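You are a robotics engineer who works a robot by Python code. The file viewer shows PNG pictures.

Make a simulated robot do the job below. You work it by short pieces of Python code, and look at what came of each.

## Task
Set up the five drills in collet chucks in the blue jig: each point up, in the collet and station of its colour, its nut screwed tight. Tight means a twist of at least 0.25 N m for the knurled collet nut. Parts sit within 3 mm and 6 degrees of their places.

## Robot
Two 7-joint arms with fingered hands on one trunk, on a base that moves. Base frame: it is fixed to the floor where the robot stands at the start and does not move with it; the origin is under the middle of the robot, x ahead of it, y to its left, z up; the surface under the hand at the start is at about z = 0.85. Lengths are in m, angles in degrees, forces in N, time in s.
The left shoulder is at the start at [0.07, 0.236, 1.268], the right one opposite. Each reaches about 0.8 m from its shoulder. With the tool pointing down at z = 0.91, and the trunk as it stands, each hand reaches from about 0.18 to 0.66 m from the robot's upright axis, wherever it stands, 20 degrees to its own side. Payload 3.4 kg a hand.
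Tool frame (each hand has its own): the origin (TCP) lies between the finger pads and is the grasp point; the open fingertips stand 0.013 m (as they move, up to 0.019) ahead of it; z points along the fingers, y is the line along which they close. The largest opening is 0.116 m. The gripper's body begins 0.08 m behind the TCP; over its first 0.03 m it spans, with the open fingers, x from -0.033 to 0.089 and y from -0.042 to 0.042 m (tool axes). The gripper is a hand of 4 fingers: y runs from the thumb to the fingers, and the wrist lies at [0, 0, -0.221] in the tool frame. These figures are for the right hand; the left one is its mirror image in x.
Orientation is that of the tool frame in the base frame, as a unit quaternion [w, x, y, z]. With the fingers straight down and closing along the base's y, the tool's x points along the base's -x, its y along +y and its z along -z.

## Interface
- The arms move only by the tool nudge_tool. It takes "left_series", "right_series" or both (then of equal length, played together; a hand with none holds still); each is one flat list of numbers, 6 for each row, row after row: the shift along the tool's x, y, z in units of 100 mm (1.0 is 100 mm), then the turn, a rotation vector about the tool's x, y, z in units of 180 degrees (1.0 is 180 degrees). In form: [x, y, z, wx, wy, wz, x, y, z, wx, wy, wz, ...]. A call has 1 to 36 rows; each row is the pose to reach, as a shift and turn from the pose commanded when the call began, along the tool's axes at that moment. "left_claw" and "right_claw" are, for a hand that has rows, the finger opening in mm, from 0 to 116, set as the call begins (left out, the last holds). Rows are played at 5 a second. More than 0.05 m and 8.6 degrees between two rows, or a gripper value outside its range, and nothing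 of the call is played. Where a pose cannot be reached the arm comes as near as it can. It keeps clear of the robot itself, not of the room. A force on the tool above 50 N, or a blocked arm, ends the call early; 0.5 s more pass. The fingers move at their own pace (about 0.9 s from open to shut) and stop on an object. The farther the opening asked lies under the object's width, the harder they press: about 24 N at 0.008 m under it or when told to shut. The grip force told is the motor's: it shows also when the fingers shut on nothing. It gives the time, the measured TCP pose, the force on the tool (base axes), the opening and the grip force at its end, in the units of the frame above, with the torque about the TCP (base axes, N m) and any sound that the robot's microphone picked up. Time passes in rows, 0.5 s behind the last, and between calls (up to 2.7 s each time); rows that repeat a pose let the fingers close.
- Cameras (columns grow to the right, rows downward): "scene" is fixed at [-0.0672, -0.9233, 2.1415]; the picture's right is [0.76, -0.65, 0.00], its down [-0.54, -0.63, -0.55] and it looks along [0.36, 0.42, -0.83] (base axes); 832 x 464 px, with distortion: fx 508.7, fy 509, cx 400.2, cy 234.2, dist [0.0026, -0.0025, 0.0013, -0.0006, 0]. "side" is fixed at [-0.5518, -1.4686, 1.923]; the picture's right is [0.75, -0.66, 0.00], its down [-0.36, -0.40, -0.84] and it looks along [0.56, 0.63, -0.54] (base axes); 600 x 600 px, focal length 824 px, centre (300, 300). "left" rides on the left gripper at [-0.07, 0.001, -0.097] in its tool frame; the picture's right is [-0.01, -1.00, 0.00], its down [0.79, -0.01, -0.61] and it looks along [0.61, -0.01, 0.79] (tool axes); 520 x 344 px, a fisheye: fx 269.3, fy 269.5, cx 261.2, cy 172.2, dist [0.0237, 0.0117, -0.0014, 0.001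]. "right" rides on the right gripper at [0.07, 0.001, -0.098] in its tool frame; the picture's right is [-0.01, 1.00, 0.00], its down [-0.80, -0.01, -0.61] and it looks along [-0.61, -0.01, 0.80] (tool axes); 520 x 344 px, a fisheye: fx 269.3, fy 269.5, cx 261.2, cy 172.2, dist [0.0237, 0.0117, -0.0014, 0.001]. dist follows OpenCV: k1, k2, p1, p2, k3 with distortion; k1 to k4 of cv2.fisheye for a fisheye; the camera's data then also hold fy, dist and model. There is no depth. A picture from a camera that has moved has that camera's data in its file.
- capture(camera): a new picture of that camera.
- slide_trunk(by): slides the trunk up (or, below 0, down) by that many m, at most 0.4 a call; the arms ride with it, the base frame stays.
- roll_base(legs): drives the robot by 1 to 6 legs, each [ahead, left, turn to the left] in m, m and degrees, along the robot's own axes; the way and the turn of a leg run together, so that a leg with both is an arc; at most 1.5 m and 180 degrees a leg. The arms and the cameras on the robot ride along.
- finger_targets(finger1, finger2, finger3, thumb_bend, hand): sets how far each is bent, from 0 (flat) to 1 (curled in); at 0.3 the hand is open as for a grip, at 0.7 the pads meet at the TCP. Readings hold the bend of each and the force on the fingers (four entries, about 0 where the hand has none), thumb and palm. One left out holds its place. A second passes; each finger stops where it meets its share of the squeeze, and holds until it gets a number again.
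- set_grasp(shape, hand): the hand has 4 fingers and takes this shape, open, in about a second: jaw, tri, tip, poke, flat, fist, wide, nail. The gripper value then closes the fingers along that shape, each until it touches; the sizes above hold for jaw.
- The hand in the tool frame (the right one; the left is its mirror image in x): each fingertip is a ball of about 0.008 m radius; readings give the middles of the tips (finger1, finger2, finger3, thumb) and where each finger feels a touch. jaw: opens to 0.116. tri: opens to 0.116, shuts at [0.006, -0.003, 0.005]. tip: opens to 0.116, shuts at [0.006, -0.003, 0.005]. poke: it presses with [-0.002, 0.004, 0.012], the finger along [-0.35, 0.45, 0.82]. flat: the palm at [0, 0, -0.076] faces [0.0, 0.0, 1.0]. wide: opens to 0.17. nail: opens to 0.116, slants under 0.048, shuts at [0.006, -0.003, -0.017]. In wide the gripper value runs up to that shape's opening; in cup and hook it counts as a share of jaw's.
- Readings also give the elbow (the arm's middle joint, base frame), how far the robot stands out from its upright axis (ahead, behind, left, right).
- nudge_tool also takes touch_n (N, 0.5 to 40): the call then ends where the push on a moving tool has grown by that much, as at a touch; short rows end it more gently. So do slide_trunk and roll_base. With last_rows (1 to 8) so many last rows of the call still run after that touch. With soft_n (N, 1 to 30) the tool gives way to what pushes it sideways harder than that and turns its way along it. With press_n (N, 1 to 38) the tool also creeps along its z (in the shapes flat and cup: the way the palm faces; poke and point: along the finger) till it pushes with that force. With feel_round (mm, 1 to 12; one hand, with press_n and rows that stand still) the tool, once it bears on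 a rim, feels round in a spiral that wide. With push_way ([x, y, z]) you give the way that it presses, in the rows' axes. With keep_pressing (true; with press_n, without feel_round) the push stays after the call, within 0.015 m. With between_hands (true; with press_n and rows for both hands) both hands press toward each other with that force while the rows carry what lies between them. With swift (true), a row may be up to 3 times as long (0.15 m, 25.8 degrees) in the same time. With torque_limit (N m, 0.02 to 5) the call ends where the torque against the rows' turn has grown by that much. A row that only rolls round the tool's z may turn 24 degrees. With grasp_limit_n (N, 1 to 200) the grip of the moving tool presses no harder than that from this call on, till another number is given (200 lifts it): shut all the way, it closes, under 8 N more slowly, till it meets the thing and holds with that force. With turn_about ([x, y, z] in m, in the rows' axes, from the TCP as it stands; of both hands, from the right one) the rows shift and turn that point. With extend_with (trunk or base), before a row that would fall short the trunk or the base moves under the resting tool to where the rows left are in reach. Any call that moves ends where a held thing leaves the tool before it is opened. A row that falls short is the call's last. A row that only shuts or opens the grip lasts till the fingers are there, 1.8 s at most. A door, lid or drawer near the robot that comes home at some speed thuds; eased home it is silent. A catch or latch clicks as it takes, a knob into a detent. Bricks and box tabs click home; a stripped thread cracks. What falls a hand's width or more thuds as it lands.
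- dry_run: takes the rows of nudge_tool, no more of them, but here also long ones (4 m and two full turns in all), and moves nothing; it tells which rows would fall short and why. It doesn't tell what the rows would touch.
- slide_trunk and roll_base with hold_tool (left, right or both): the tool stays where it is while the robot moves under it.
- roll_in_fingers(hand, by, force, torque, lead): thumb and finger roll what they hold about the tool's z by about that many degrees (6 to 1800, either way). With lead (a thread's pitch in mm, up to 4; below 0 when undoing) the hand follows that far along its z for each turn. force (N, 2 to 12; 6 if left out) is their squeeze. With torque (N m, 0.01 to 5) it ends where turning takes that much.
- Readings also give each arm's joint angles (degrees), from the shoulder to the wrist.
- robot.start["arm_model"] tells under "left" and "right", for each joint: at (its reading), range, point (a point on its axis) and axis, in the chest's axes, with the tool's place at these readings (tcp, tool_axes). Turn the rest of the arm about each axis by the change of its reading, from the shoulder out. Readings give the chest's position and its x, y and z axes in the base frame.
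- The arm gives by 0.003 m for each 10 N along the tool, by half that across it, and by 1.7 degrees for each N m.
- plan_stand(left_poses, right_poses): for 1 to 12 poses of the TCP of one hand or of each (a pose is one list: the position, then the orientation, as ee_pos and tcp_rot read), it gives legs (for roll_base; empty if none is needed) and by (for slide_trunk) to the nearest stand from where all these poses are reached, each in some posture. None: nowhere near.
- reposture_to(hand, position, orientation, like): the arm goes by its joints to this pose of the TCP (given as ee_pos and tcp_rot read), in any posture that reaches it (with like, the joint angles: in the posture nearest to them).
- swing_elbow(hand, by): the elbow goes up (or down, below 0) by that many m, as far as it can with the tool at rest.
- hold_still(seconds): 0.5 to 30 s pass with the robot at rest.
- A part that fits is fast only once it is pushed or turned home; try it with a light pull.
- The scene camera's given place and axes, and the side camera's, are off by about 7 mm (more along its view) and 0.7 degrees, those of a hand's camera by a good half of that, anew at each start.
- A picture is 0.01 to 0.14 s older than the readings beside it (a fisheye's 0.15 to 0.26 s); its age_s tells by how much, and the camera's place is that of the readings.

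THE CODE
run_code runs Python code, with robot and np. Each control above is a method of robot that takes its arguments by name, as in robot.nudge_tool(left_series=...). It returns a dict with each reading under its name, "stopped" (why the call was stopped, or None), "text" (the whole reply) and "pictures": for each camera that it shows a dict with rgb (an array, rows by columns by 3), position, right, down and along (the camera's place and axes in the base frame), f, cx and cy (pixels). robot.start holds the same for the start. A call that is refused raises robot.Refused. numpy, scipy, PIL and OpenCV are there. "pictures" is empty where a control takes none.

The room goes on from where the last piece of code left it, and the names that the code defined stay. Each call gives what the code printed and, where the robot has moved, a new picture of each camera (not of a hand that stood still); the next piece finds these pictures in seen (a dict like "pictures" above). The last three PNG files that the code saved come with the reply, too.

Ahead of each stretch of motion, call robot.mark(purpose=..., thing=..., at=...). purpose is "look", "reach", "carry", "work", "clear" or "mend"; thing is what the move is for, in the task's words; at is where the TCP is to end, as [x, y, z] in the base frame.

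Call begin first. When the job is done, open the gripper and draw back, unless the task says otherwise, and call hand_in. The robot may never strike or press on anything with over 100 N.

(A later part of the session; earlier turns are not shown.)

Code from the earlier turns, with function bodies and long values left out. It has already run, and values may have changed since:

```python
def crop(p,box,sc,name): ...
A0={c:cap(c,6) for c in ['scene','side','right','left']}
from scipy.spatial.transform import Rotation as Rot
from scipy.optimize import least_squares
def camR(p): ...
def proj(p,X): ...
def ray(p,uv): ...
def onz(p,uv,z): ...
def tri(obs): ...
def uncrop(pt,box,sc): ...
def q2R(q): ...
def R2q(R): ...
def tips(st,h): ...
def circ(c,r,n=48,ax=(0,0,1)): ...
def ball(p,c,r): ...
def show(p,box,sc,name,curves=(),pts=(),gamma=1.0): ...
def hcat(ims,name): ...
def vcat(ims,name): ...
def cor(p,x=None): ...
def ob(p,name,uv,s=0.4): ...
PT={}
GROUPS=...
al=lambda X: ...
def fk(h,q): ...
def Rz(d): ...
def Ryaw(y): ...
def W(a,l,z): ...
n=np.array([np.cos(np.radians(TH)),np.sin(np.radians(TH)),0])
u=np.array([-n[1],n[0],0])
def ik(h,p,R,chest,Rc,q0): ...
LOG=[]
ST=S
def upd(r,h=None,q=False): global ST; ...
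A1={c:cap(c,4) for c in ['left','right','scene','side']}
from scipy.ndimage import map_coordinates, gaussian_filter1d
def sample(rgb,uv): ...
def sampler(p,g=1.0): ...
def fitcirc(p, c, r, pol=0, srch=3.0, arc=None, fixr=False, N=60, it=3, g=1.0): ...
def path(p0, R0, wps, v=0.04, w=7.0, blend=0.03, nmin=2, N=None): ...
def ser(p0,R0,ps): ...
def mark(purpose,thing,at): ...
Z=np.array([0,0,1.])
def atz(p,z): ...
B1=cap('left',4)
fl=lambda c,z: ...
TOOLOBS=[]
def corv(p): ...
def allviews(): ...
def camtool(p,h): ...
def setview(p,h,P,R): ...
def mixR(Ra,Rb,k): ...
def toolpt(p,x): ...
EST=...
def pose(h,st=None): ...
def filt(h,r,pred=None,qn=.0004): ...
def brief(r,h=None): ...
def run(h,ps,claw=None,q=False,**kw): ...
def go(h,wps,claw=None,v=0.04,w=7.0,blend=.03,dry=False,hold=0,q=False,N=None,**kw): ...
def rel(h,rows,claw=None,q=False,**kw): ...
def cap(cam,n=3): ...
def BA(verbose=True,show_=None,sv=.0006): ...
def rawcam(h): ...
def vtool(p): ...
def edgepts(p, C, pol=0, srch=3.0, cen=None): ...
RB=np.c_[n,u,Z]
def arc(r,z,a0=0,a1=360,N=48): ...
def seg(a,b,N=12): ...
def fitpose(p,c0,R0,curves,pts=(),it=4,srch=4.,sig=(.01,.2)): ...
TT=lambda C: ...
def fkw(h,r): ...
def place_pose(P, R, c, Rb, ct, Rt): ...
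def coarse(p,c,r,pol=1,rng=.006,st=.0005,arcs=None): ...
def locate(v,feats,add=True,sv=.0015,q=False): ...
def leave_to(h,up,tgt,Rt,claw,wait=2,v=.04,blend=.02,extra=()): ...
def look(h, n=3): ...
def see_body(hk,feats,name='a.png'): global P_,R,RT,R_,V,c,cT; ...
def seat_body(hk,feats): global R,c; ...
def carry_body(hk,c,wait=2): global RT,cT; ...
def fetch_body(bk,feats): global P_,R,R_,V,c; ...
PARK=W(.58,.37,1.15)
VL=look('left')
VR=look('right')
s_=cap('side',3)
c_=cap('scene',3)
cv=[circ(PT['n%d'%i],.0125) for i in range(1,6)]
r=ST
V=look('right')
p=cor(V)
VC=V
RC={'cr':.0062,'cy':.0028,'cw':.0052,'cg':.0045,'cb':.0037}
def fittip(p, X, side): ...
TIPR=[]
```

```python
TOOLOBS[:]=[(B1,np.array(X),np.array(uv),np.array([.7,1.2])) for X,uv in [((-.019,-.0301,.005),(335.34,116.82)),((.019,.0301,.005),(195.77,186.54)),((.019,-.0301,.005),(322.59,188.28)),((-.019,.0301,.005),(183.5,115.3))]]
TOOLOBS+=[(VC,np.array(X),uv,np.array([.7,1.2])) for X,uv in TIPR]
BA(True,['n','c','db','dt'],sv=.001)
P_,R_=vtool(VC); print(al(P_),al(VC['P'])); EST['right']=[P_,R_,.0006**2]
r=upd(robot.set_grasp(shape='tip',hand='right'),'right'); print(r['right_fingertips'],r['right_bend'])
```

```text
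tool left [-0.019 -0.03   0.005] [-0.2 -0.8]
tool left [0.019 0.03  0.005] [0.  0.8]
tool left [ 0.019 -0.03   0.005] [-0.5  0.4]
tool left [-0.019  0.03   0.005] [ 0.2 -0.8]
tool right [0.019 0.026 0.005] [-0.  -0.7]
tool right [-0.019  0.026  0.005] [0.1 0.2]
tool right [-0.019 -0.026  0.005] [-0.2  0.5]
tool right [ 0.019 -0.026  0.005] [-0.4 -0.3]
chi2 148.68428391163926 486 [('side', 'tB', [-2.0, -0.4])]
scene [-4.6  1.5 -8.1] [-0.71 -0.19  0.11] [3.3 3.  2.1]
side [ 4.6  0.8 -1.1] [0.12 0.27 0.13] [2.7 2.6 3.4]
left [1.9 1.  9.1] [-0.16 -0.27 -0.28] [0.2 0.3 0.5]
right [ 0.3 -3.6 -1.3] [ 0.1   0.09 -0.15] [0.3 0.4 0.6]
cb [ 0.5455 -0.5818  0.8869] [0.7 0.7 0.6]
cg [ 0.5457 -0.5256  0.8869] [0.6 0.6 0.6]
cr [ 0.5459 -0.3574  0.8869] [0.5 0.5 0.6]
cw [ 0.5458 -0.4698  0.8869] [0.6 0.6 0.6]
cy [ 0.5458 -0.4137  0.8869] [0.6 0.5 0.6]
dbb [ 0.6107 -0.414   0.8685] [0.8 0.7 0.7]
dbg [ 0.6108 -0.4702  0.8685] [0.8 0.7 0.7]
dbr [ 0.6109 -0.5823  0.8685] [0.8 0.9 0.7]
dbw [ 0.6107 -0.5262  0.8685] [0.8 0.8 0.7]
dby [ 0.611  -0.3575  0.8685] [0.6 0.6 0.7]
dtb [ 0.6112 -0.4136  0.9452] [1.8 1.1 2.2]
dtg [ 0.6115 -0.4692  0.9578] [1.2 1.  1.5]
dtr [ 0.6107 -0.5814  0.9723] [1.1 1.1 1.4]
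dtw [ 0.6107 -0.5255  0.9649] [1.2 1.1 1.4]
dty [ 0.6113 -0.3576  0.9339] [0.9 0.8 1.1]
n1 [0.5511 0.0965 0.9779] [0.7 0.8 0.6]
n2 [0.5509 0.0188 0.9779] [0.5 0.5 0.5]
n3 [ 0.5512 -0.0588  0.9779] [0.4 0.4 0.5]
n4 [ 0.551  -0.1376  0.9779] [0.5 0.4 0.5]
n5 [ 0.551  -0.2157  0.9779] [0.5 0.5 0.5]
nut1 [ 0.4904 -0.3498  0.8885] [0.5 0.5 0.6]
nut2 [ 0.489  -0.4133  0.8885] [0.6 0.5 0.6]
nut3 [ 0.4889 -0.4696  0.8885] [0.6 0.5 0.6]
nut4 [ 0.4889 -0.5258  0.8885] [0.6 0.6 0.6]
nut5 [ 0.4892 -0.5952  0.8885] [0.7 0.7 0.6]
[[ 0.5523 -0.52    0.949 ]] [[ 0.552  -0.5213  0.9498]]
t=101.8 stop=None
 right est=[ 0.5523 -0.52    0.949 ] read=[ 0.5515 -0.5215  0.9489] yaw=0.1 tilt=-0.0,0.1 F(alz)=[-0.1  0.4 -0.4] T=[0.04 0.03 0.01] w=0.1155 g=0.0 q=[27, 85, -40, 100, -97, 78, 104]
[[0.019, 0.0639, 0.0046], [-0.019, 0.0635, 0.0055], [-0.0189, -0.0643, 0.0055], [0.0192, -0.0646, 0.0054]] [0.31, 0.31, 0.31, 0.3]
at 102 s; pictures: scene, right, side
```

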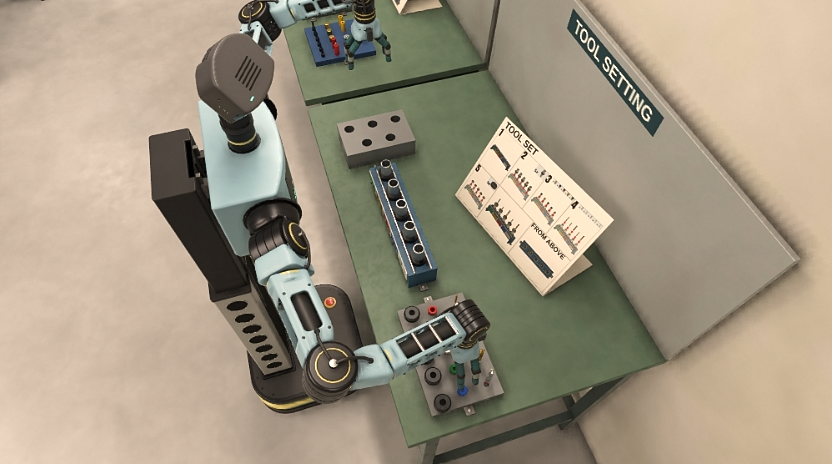

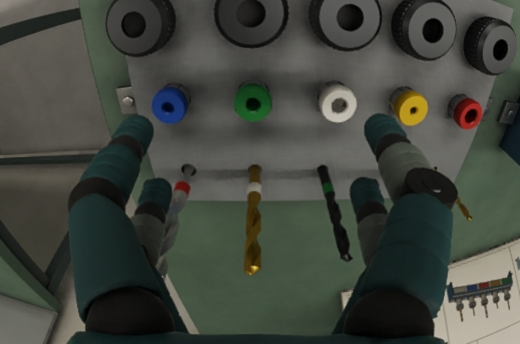

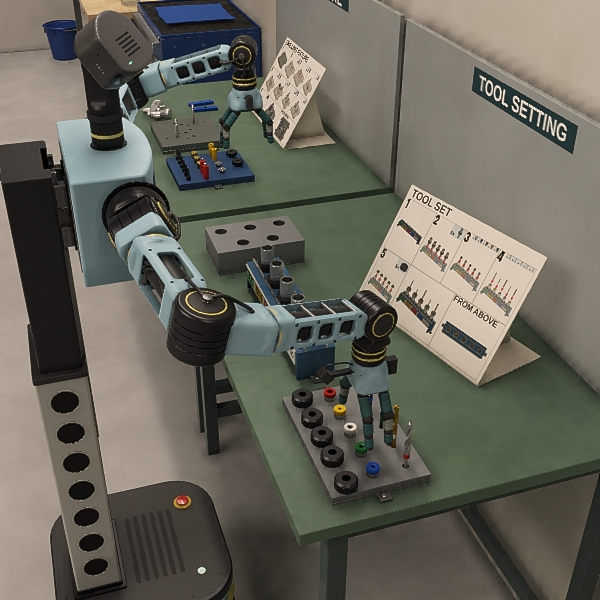

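```python
mark('reach','green collet',atz(PT['cg']+.019*n,.887))
go('right',[(atz(PT['cg']+.019*n,.912),Ryaw(0))],claw=36,v=.012)
r=ST; print(r['right_fingertips'],r['right_bend'])
V=look('right'); P_,R_=locate(V,[(k,RC[k]) for k in RC],sv=.001); p=corv(V); print(al(P_),al(V['P']))
show(p,(0,0,520,344),2.6,'c.png',[ball(p,P_+R_@np.array(t),.008) for t in r['right_fingertips']]+[circ(PT[k],.012) for k in ['cg','cb','cw']],gamma=.7)
```

```text
t=103.8 stop=None
 right est=[ 0.5649 -0.5264  0.9125] read=[ 0.5654 -0.5278  0.9134] yaw=-0.0 tilt=0.0,0.0 F(alz)=[ 0.   0.  -0.1] T=[-0.01  0.03  0.01] w=0.0335 g=0.1 q=[26, 78, -42, 94, -101, 76, 102]
[[0.0188, 0.0233, 0.0051], [-0.0181, 0.0232, 0.0047], [-0.019, -0.0239, 0.0048], [0.0193, -0.0259, 0.0059]] [0.59, 0.59, 0.59, 0.58]
  cr [0.2 1.6 0. ] 0.006 0.11 60 True
  cy [0.2 1.3 0. ] 0.0026 0.1 59 True
  cw [-0.1  1.1  0. ] 0.0052 0.11 57 True
  cg [-0.2  0.6  0. ] 0.0046 0.19 53 True
  cb [-0.   0.4  0. ] 0.0038 0.22 52 True
[[ 0.5635 -0.527   0.9129]] [[ 0.5633 -0.5266  0.9134]]
at 104 s; pictures: scene, right, side, c.png
```

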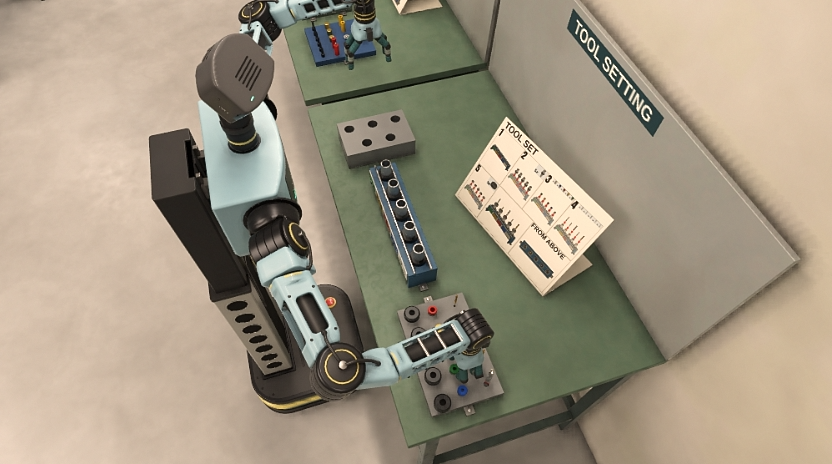

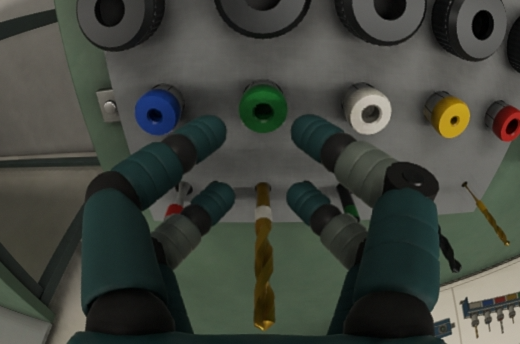

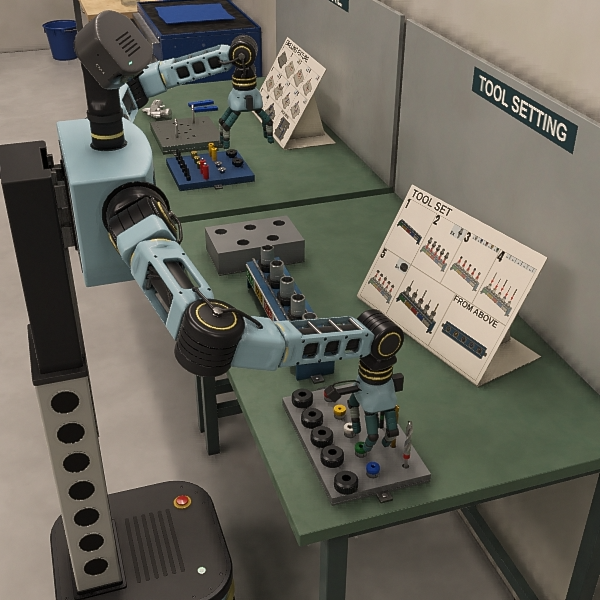

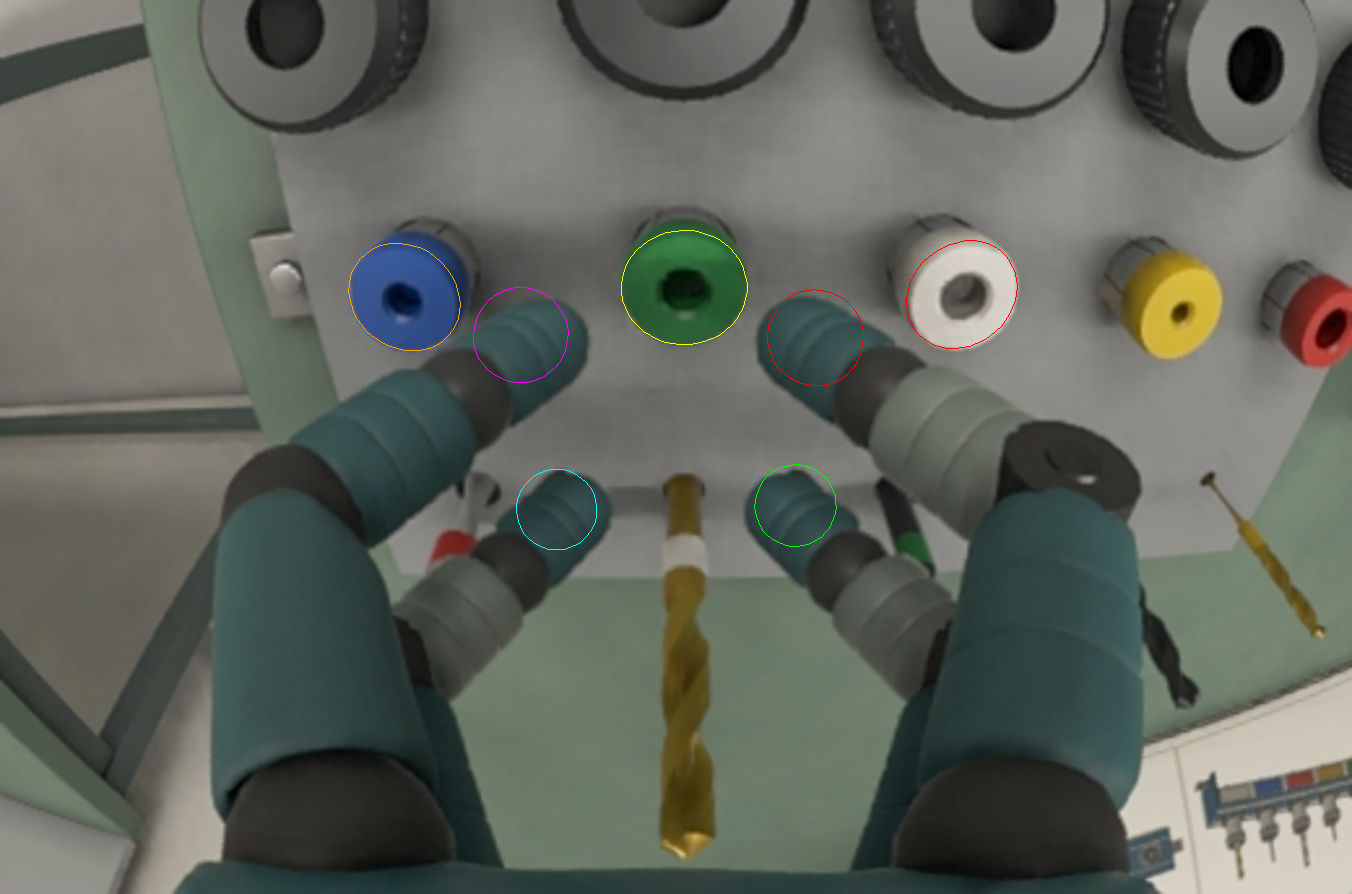

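```python
def tipsvis(V,y0):
    p=cor(V); out=[]
    for X in [(.019,y0,.005),(-.019,y0,.005),(-.019,-y0,.005),(.019,-y0,.005)]:
        q,d,e=fittip(p,toolpt(V,X),1 if X[1]<0 else -1)
        dr=V['R'].T@ray(p,q)[0]; o=V['R'].T@(p['position']-V['P']); t=(X[0]-o[0])/dr[0]; out.append(np.r_[o+t*dr,e])
    return np.array(out)
print(tipsvis(V,.0215)); print(tipsvis(VC,.026))
p=corv(V)
print(fitcirc(p,PT['cg'],.012,pol=0,srch=3,arc=(-100,100)))
print(fitcirc(p,PT['cw'],.012,pol=-1,srch=3,arc=(-60,140)))
show(p,(220,60,410,160),7,'a.png',[circ(PT['cw']-Z*d,.0125) for d in (0,.008)]+[circ(atz(PT['cw'],.8685),.0115)],gamma=.7)
print(LOG[-1]['text'])
```

```text
[[ 0.019   0.0205  0.0032  0.0982]
 [-0.019   0.0205  0.004   0.1246]
 [-0.019  -0.0205  0.0042  0.1883]
 [ 0.019  -0.0216  0.0034  0.1895]]
[[ 0.019   0.0258  0.0045  0.1122]
 [-0.019   0.0259  0.0053  0.0984]
 [-0.019  -0.0259  0.0055  0.096 ]
 [ 0.019  -0.0257  0.0048  0.1131]]
(array([ 0.2921, -0.699 ,  0.8871]), np.float64(0.011885298107875565), 0.18644985655260002, 34)
(array([ 0.315 , -0.6474,  0.8871]), np.float64(0.011672588424869384), 0.10683633814068283, 34)
t: 103.8
left_ee_pos: [0.6802, 0.1086, 1.1467]
left_tcp_rot: [0.001, -0.551, 0.835, -0.003]
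left_force: [-0.8, 0.2, -0.1]
left_ft_torque: [0.01, 0.0, -0.03]
left_gripper_width: 0.1001
left_grasp_force: 0.0
left_shape: jaw
left_bend: [0.36, 0.36, 0.35, 0.35]
left_finger forces: [0.1, 0.0, 0.0, 0.0, 0.0, 0.0]
left_fingertips: [[-0.0191, 0.0587, 0.0031], [0.0189, 0.058, 0.0052], [0.0192, -0.0585, 0.0048], [-0.0193, -0.0586, 0.0051]]
left_joint angles: [91.2, 79.8, -73.7, 99.1, -87.0, 106.8, 20.1]
left_elbow: [0.4457, 0.2881, 1.2794]
right_ee_pos: [0.3093, -0.7089, 0.9134]
right_tcp_rot: [0.0, 0.204, 0.979, 0.001]
right_force: [0.0, 0.0, -0.1]
right_ft_torque: [0.0, 0.03, 0.01]
right_gripper_width: 0.0335
right_grasp_force: 0.1
right_shape: tip
right_bend: [0.59, 0.59, 0.59, 0.58]
right_finger forces: [0.0, 0.1, 0.0, 0.0, 0.1, 0.1]
right_fingertips: [[0.0188, 0.0233, 0.0051], [-0.0181, 0.0232, 0.0047], [-0.019, -0.0239, 0.0048], [0.0193, -0.0259, 0.0059]]
right_joint angles: [26.5, 78.5, -41.5, 93.8, -101.4, 76.2, 101.5]
right_elbow: [0.0223, -0.6196, 1.2104]
right joints allow a turn about the tool's z of: [70.0, -270.0]
trunk travel left (down, up): [-0.775, 0.165]
robot x, y, heading: [0.1132, -0.1126, -23.6]
stands out: [0.501, 0.263, 0.561, 0.56]
chest position: [0.1148, -0.1127, 1.2685]
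chest axes: [[0.9166, -0.3999, -0.0021], [0.3999, 0.9166, 0.0001], [0.0019, -0.0009, 1.0]]
at 104 s; pictures: a.png
```

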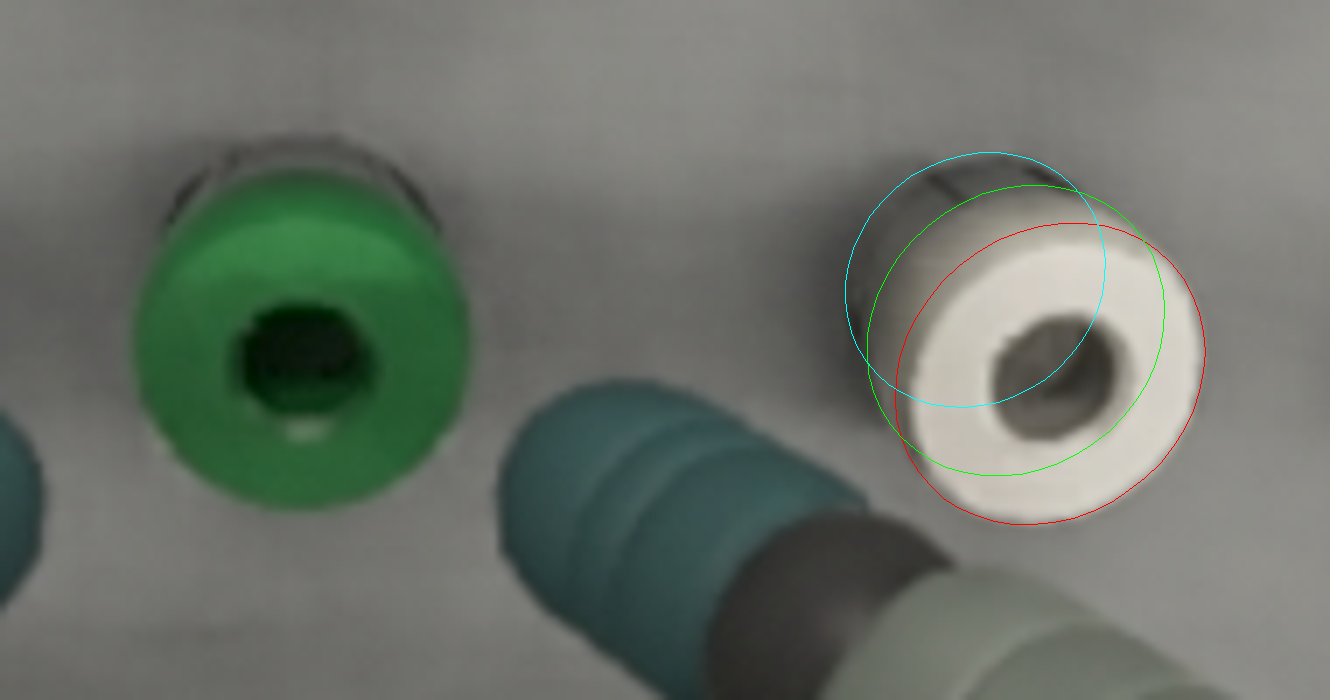

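```python
EST['right']=[P_,R_,.0006**2]
go('right',[(atz(PT['cg']+.019*n,.903),Ryaw(0))],claw=42,N=3)
print(ST['right_fingertips'])
V=look('right'); print(tipsvis(V,.028))
P_,R_=locate(V,[(k,RC[k]) for k in RC],sv=.001); print(al(P_-PT['cg']))
```

```text
t=104.8 stop=None
 right est=[ 0.5646 -0.5254  0.9036] read=[ 0.5645 -0.5255  0.9047] yaw=-0.0 tilt=-0.0,0.0 F(alz)=[ 0.1 -0.4  0.6] T=[-0.01  0.02  0.01] w=0.0410 g=0.2 q=[26, 77, -42, 93, -102, 75, 102]
[[0.0194, 0.0277, 0.0049], [-0.0193, 0.0279, 0.0053], [-0.0185, -0.0277, 0.0045], [0.0189, -0.0292, 0.0048]]
[[ 0.019   0.0282  0.0046  0.0907]
 [-0.019   0.0283  0.0053  0.1105]
 [-0.019  -0.0283  0.0052  0.1052]
 [ 0.019  -0.0283  0.0048  0.1164]]
  cr [-1.2 -3.2  0. ] 0.0056 0.09 32 False
  cy [-1.7 -2.   0. ] 0.0026 0.09 60 True
  cw [-1.9 -0.9  0. ] 0.0051 0.11 57 True
  cg [-1.9 -0.2  0. ] 0.0045 0.21 59 True
  cb [-1.9  1.3  0. ] 0.0036 0.1 53 True
[[0.0191 0.0002 0.0182]]
at 105 s; pictures: scene, right, side
```

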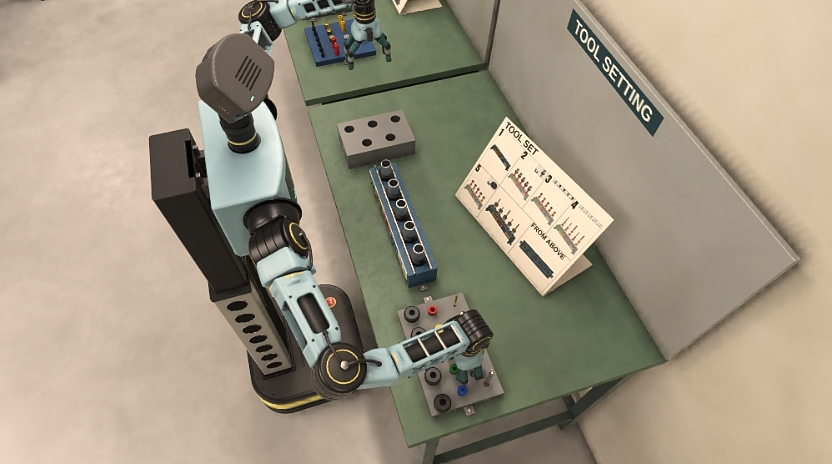

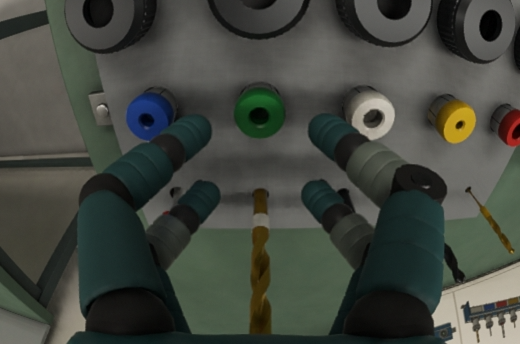

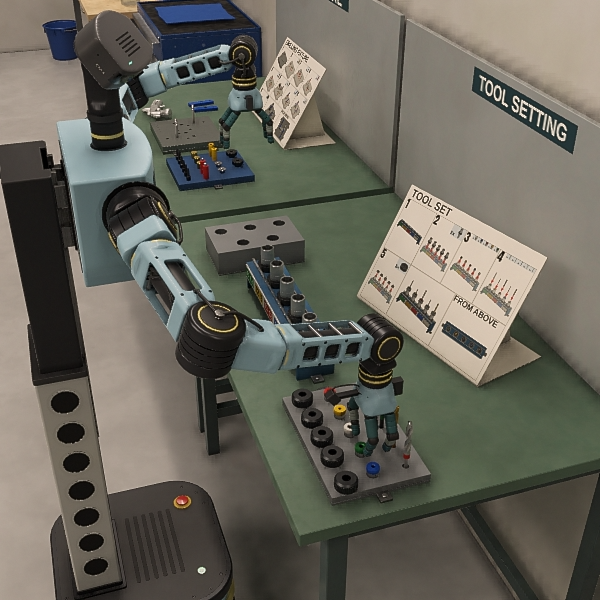

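```python
EST['right']=[P_,R_,.0006**2]
go('right',[(PT['cg']+.019*n+Z*.0003,Ryaw(0))],N=3)
r=rel('right',[(0,0,0)],claw=0,grasp_limit_n=12)
print(r['right_fingertips'],r['right_finger forces'],r.get('right_touch'))
V=look('right'); P_,R_=locate(V,[(k,RC[k]) for k in ['cy','cw','cb']]+[('nut3',.008),('nut5',.008)],sv=.001); print(al(P_-PT['cg'])); p=corv(V)
show(p,(100,40,420,260),4,'a.png',[circ(PT['cg'],.012),circ(PT['cg'],.0045)],gamma=.7)
```

```text
t=105.7 stop=None
 right est=[ 0.5644 -0.5257  0.8871] read=[ 0.5646 -0.526   0.8872] yaw=-0.0 tilt=-0.1,-0.2 F(alz)=[-0.4  0.2  0.1] T=[0.04 0.01 0.  ] w=0.0410 g=0.1 q=[25, 76, -43, 92, -104, 74, 102]
t=108.2 stop=None
 right est=[ 0.5644 -0.5255  0.8867] read=[ 0.5644 -0.5248  0.8856] yaw=-0.1 tilt=-0.1,-0.3 F(alz)m=[ 0.1 -0.3  0.1] T=[ 0.01 -0.04  0.03] w=0.0135 g=8.2 q=[25, 76, -43, 92, -104, 73, 102]
[[0.0188, 0.0176, 0.005], [-0.0187, 0.0036, 0.004], [-0.0191, -0.0069, 0.0039], [0.0187, -0.0177, 0.0034]] [11.3, 0.1, 0.0, 0.0, 11.7, 0.1] [[0.019, 0.0122, 0.0048], None, None, [0.02, -0.0131, 0.0036]]
  cy [1.3 1.6 0. ] 0.0026 0.09 60 True
  cw [1.1 0.4 0. ] 0.0052 0.09 58 True
  cb [ 0.8 -1.3  0. ] 0.0036 0.1 54 True
  nut3 [0.  0.7 0. ] 0.0083 0.04 34 False
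  nut5 [-0.1 -1.4  0. ] 0.0082 0.09 47 True
[[ 0.0185  0.0008 -0.0016]]
at 108 s; pictures: scene, right, side, a.png
```

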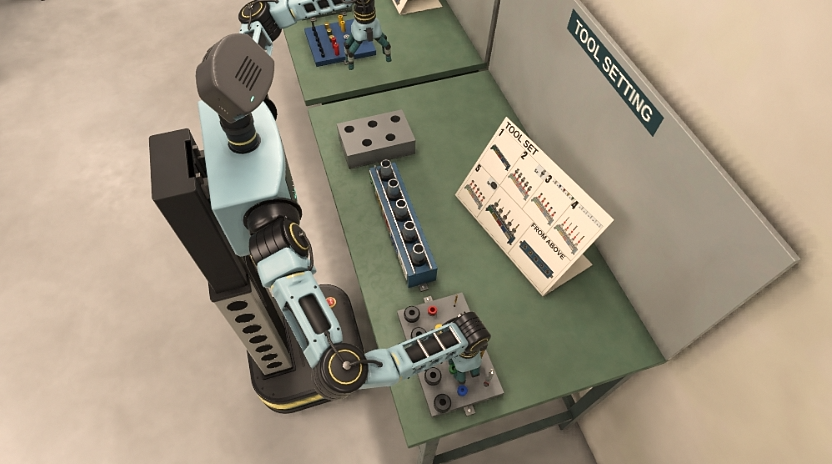

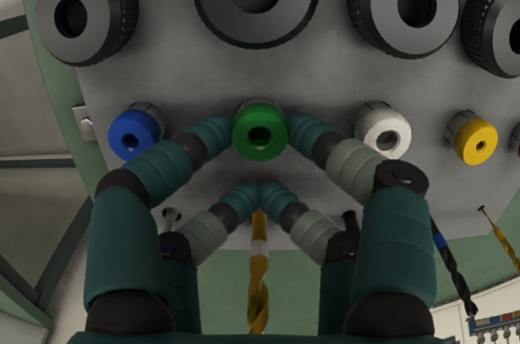

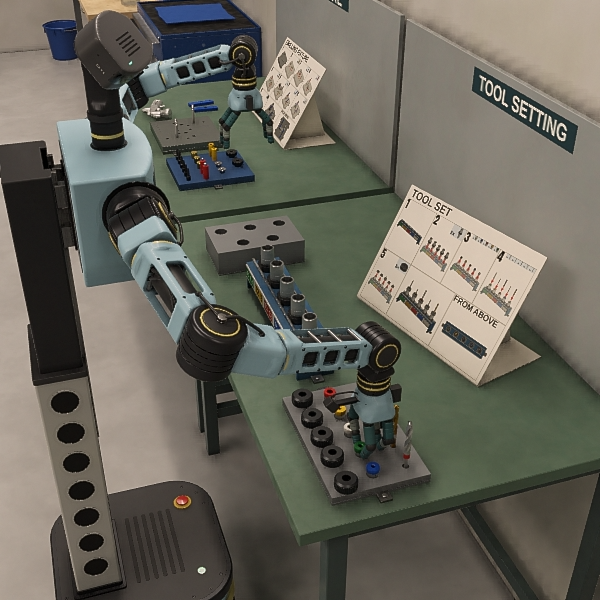

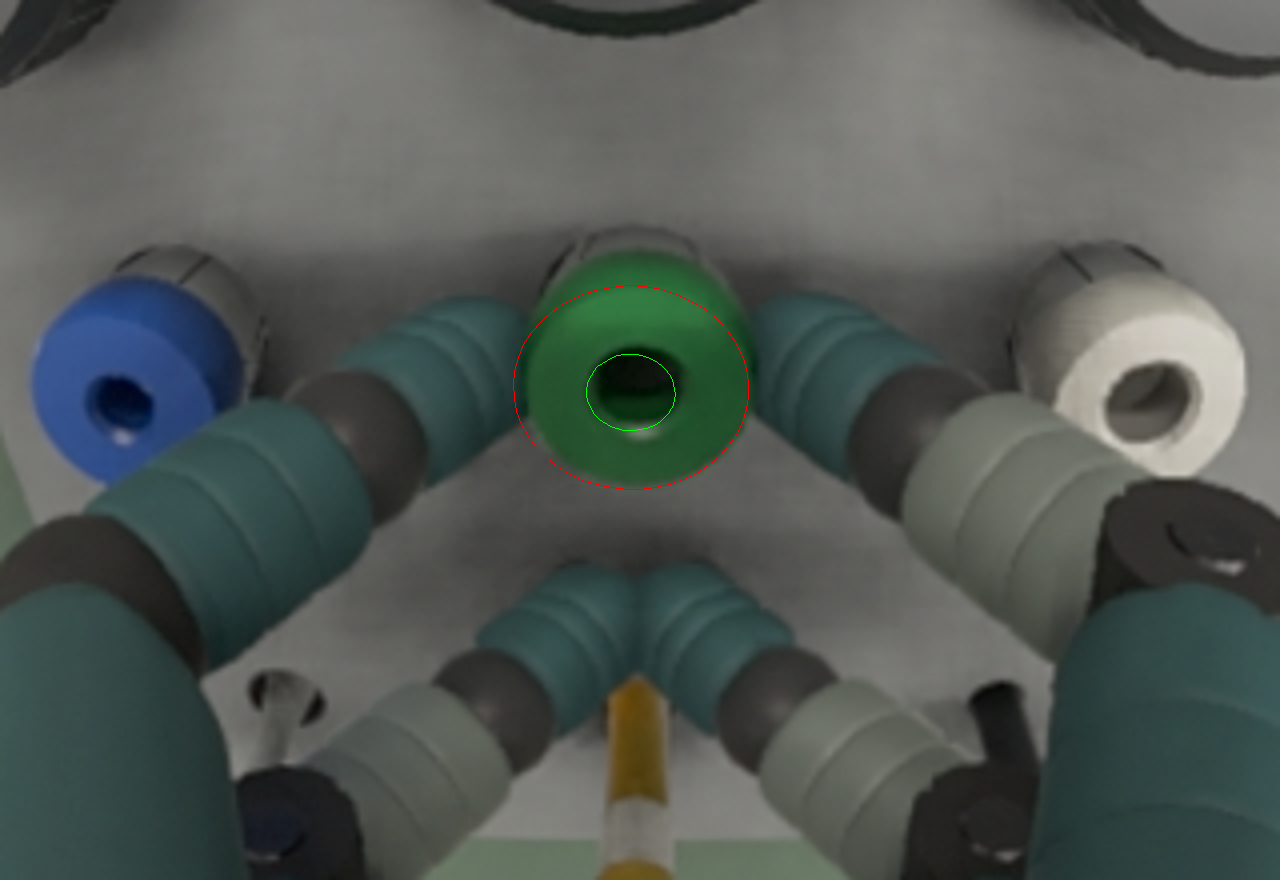

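```python
EST['right']=[P_,R_,.0006**2]
def COL(k): return [(arc(RC[k],0,110,250,16),1),(arc(.012,0,-60,60,16),0),(arc(.0125,-.008,130,230,14),0)]
c,R,e=fitpose(corv(V),PT['cg'],RB,COL('cg'),sig=(.002,.01)); print(al(c-PT['cg']),Rot.from_matrix(RB.T@R).as_euler('zyx',degrees=True),e)
cT,RT=R_.T@(c-P_),R_.T@R; print(cT)
def carry_collet(nk,yaw,dry=False):
    p0,R0=pose('right'); Rt=Ryaw(yaw); tg=PT[nk]+Z*.045-Rt@cT; a0,l0,_=al(p0)[0]
    wps=[(p0+Z*.045,R0),(W(.555,max(l0+.03,-.37),1.035),R0),(tg+Z*.008-.05*u if al(tg)[0,1]>-.17 else tg+Z*.008,Rt),(tg,Rt)]
    if dry: return go('right',wps+[(tg-Z*.04,Rt)],dry=True)
    mark('carry','collet to the station of its colour',tg-Z*.035)
    run('right',[(p0,R0)]+path(p0,R0,wps,blend=.025))
    print(ST['right_fingertips'],ST['right_finger forces'])
carry_collet('n1',20,dry=True)
```

```text
[[ 0.0006  0.0004 -0.0026]] [ 0.0396 -4.8058  1.9027] 1.5404522590728371
[ 0.0179 -0.0003  0.0009]
22 rows: every row is in reach
at 108 s; pictures: scene, side
```

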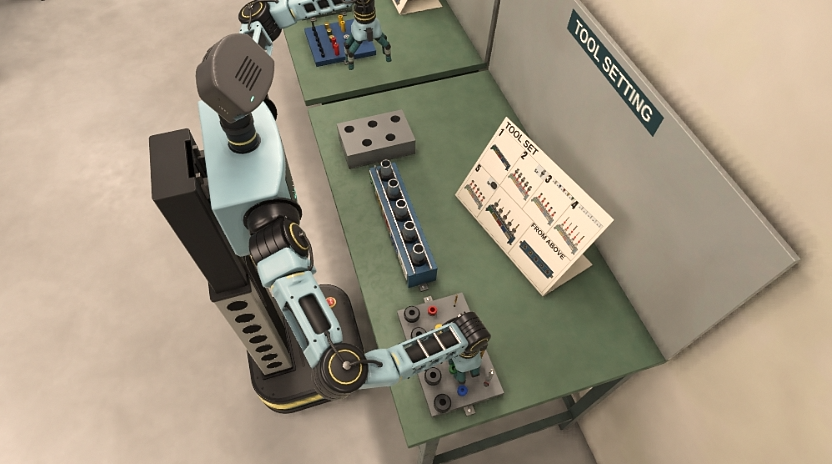

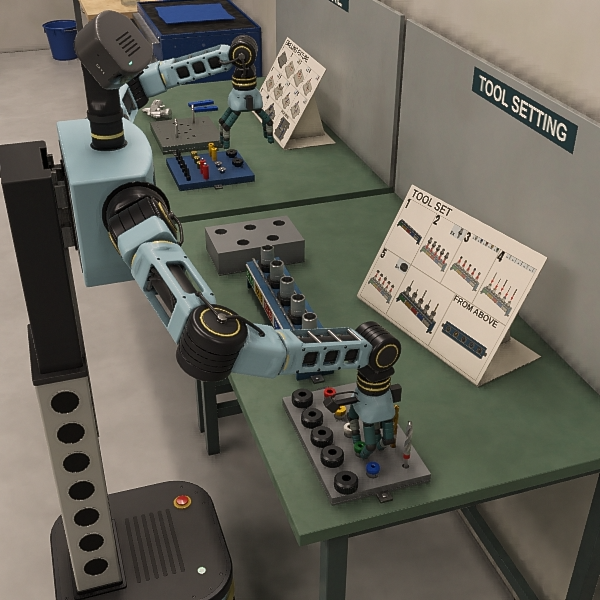

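```python
cT=np.array([.0186,0,-.0016]); VG=V
carry_collet('n1',20)
V=look('right'); P_,R_=locate(V,[('n2',.0125),('n3',.0125),('n1',.0125)],sv=.001); p=corv(V); print(al(P_),al(P_+R_@cT-PT['n1']))
c=P_+R_@cT
hcat([show(VG,(210,80,310,180),6,None,gamma=.7),show(V,(210,80,310,180),6,None,gamma=.7)],'a.png')
show(p,(100,20,500,260),3.4,'b.png',[circ(c,.012),circ(c-Z*.034,.009),circ(PT['n1'],.0125),circ(PT['n2'],.0125)],gamma=.7)
s_=cap('side',3); VL=cap('left',3)
cv=[circ(c,.012),circ(c-Z*.034,.009),circ(PT['n1'],.0125)]
hcat([show(cor(s_),(235,195,305,285),8,None,cv,gamma=.7),show(cor(VL),(200,210,290,300),8,None,cv,gamma=.7)],'c.png')
```

```text
(estimate reset, off by [ 2.4 -4.9 -0.3] )
t=113.8 stop=None
 right est=[0.5728 0.0993 1.021 ] read=[0.5728 0.0993 1.021 ] yaw=19.8 tilt=-0.0,-0.1 F(alz)=[-0.4 -0.2 -0.7] T=[-0.01 -0.03 -0.03] w=0.0134 g=11.6 q=[77, -17, -78, 61, -109, 97, 145]
[[0.0193, 0.0173, 0.0042], [-0.0187, 0.0036, 0.004], [-0.0191, -0.0069, 0.0039], [0.0189, -0.0167, 0.0039]] [10.6, 0.0, 0.0, 0.0, 10.5, 0.0]
  n2 [ 1.3 -3.   0. ] 0.0128 0.1 60 True
  n3 [ 1.1 -4.   0. ] 0.0128 0.09 60 True
  n1 [ 1.7 -1.3  0. ] 0.0129 0.1 37 False
[[0.5719 0.1007 1.0209]] [[ 0.0032 -0.002   0.0443]]
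at 114 s; pictures: scene, right, side, a.png, b.png, c.png
```

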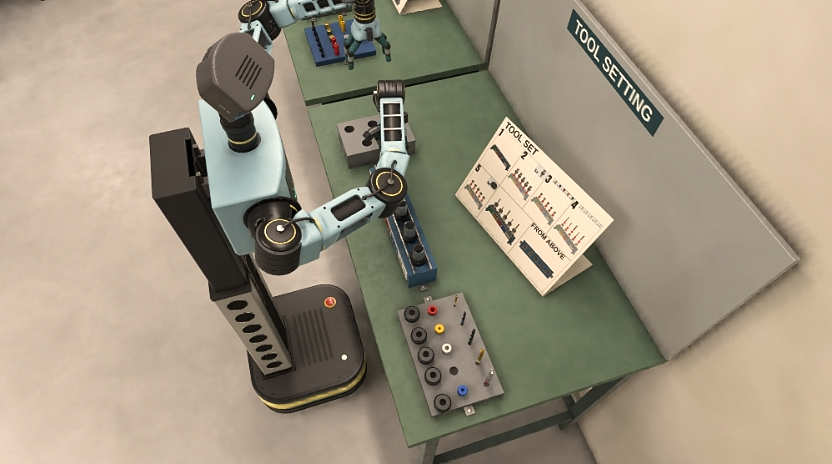

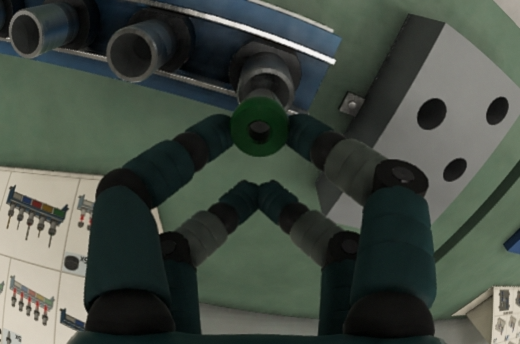

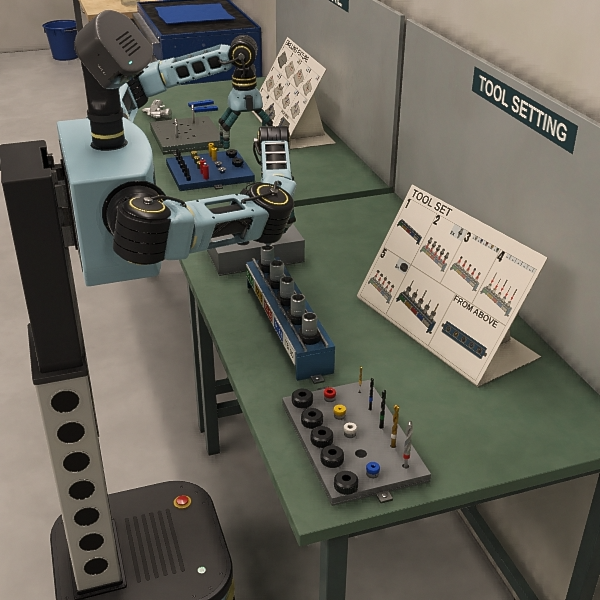

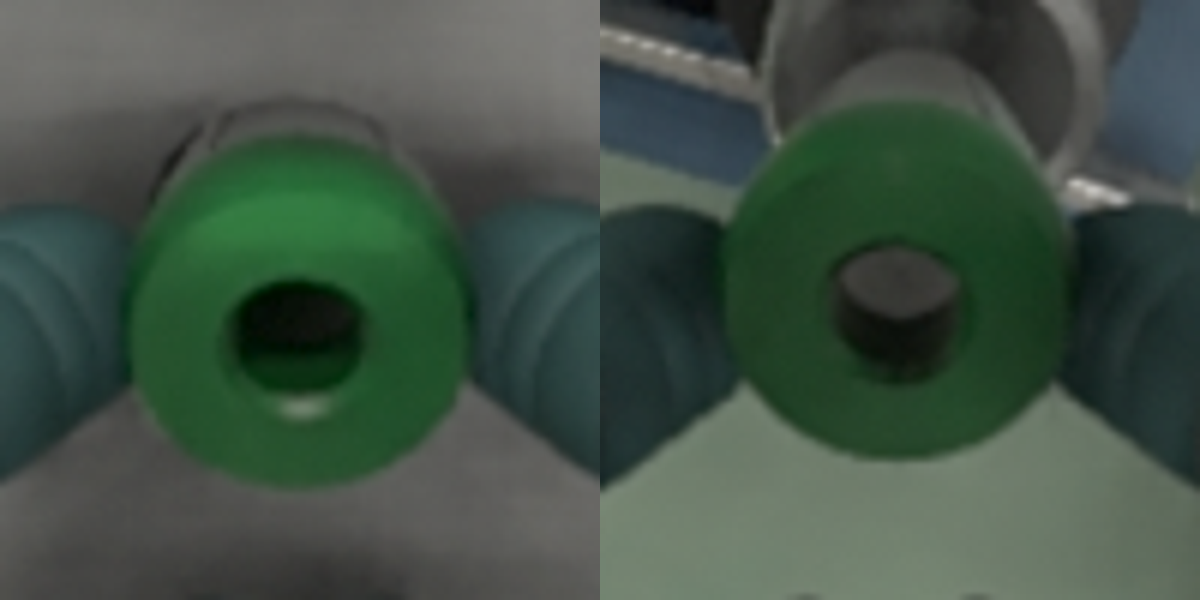

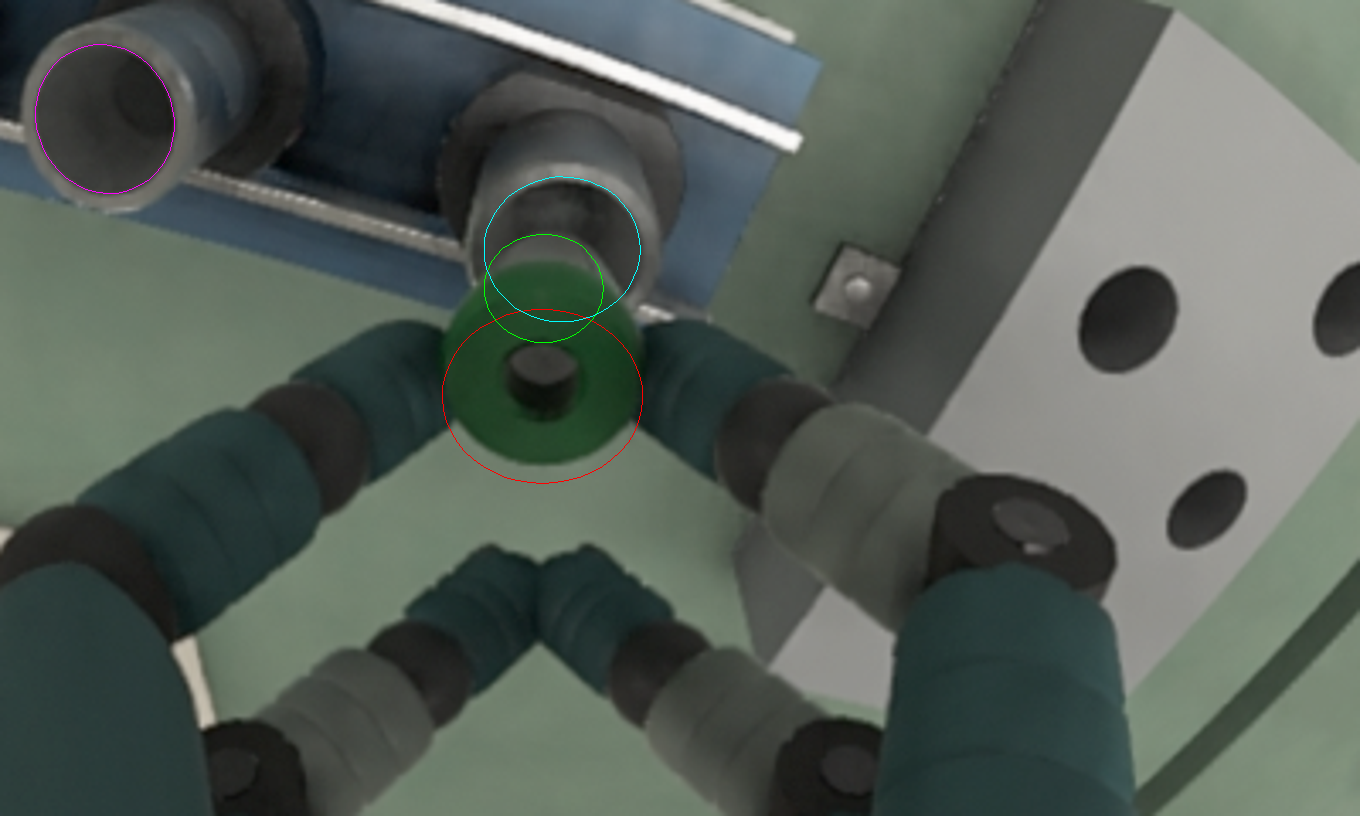

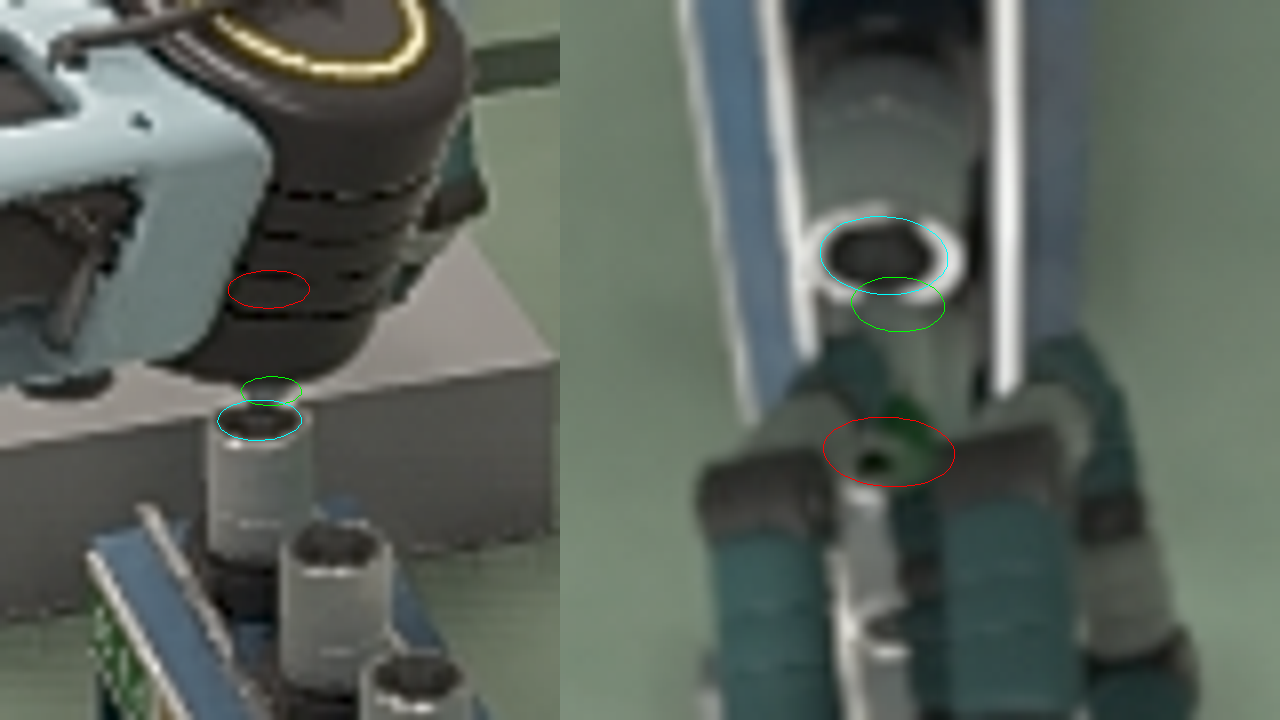

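```python
V2=cap('right',8); V['rgb']=V2['rgb']; VL=cap('left',6); s_=cap('side',5)
hcat([show(VG,(220,85,300,170),9,None,gamma=.55),show(V,(220,80,300,165),9,None,gamma=.45)],'a.png')
hcat([show(s_,(250,230,285,270),18,None,gamma=.7),show(VL,(220,232,265,280),15,None,gamma=.7)],'b.png')
```

```text
at 114 s; pictures: a.png, b.png
```

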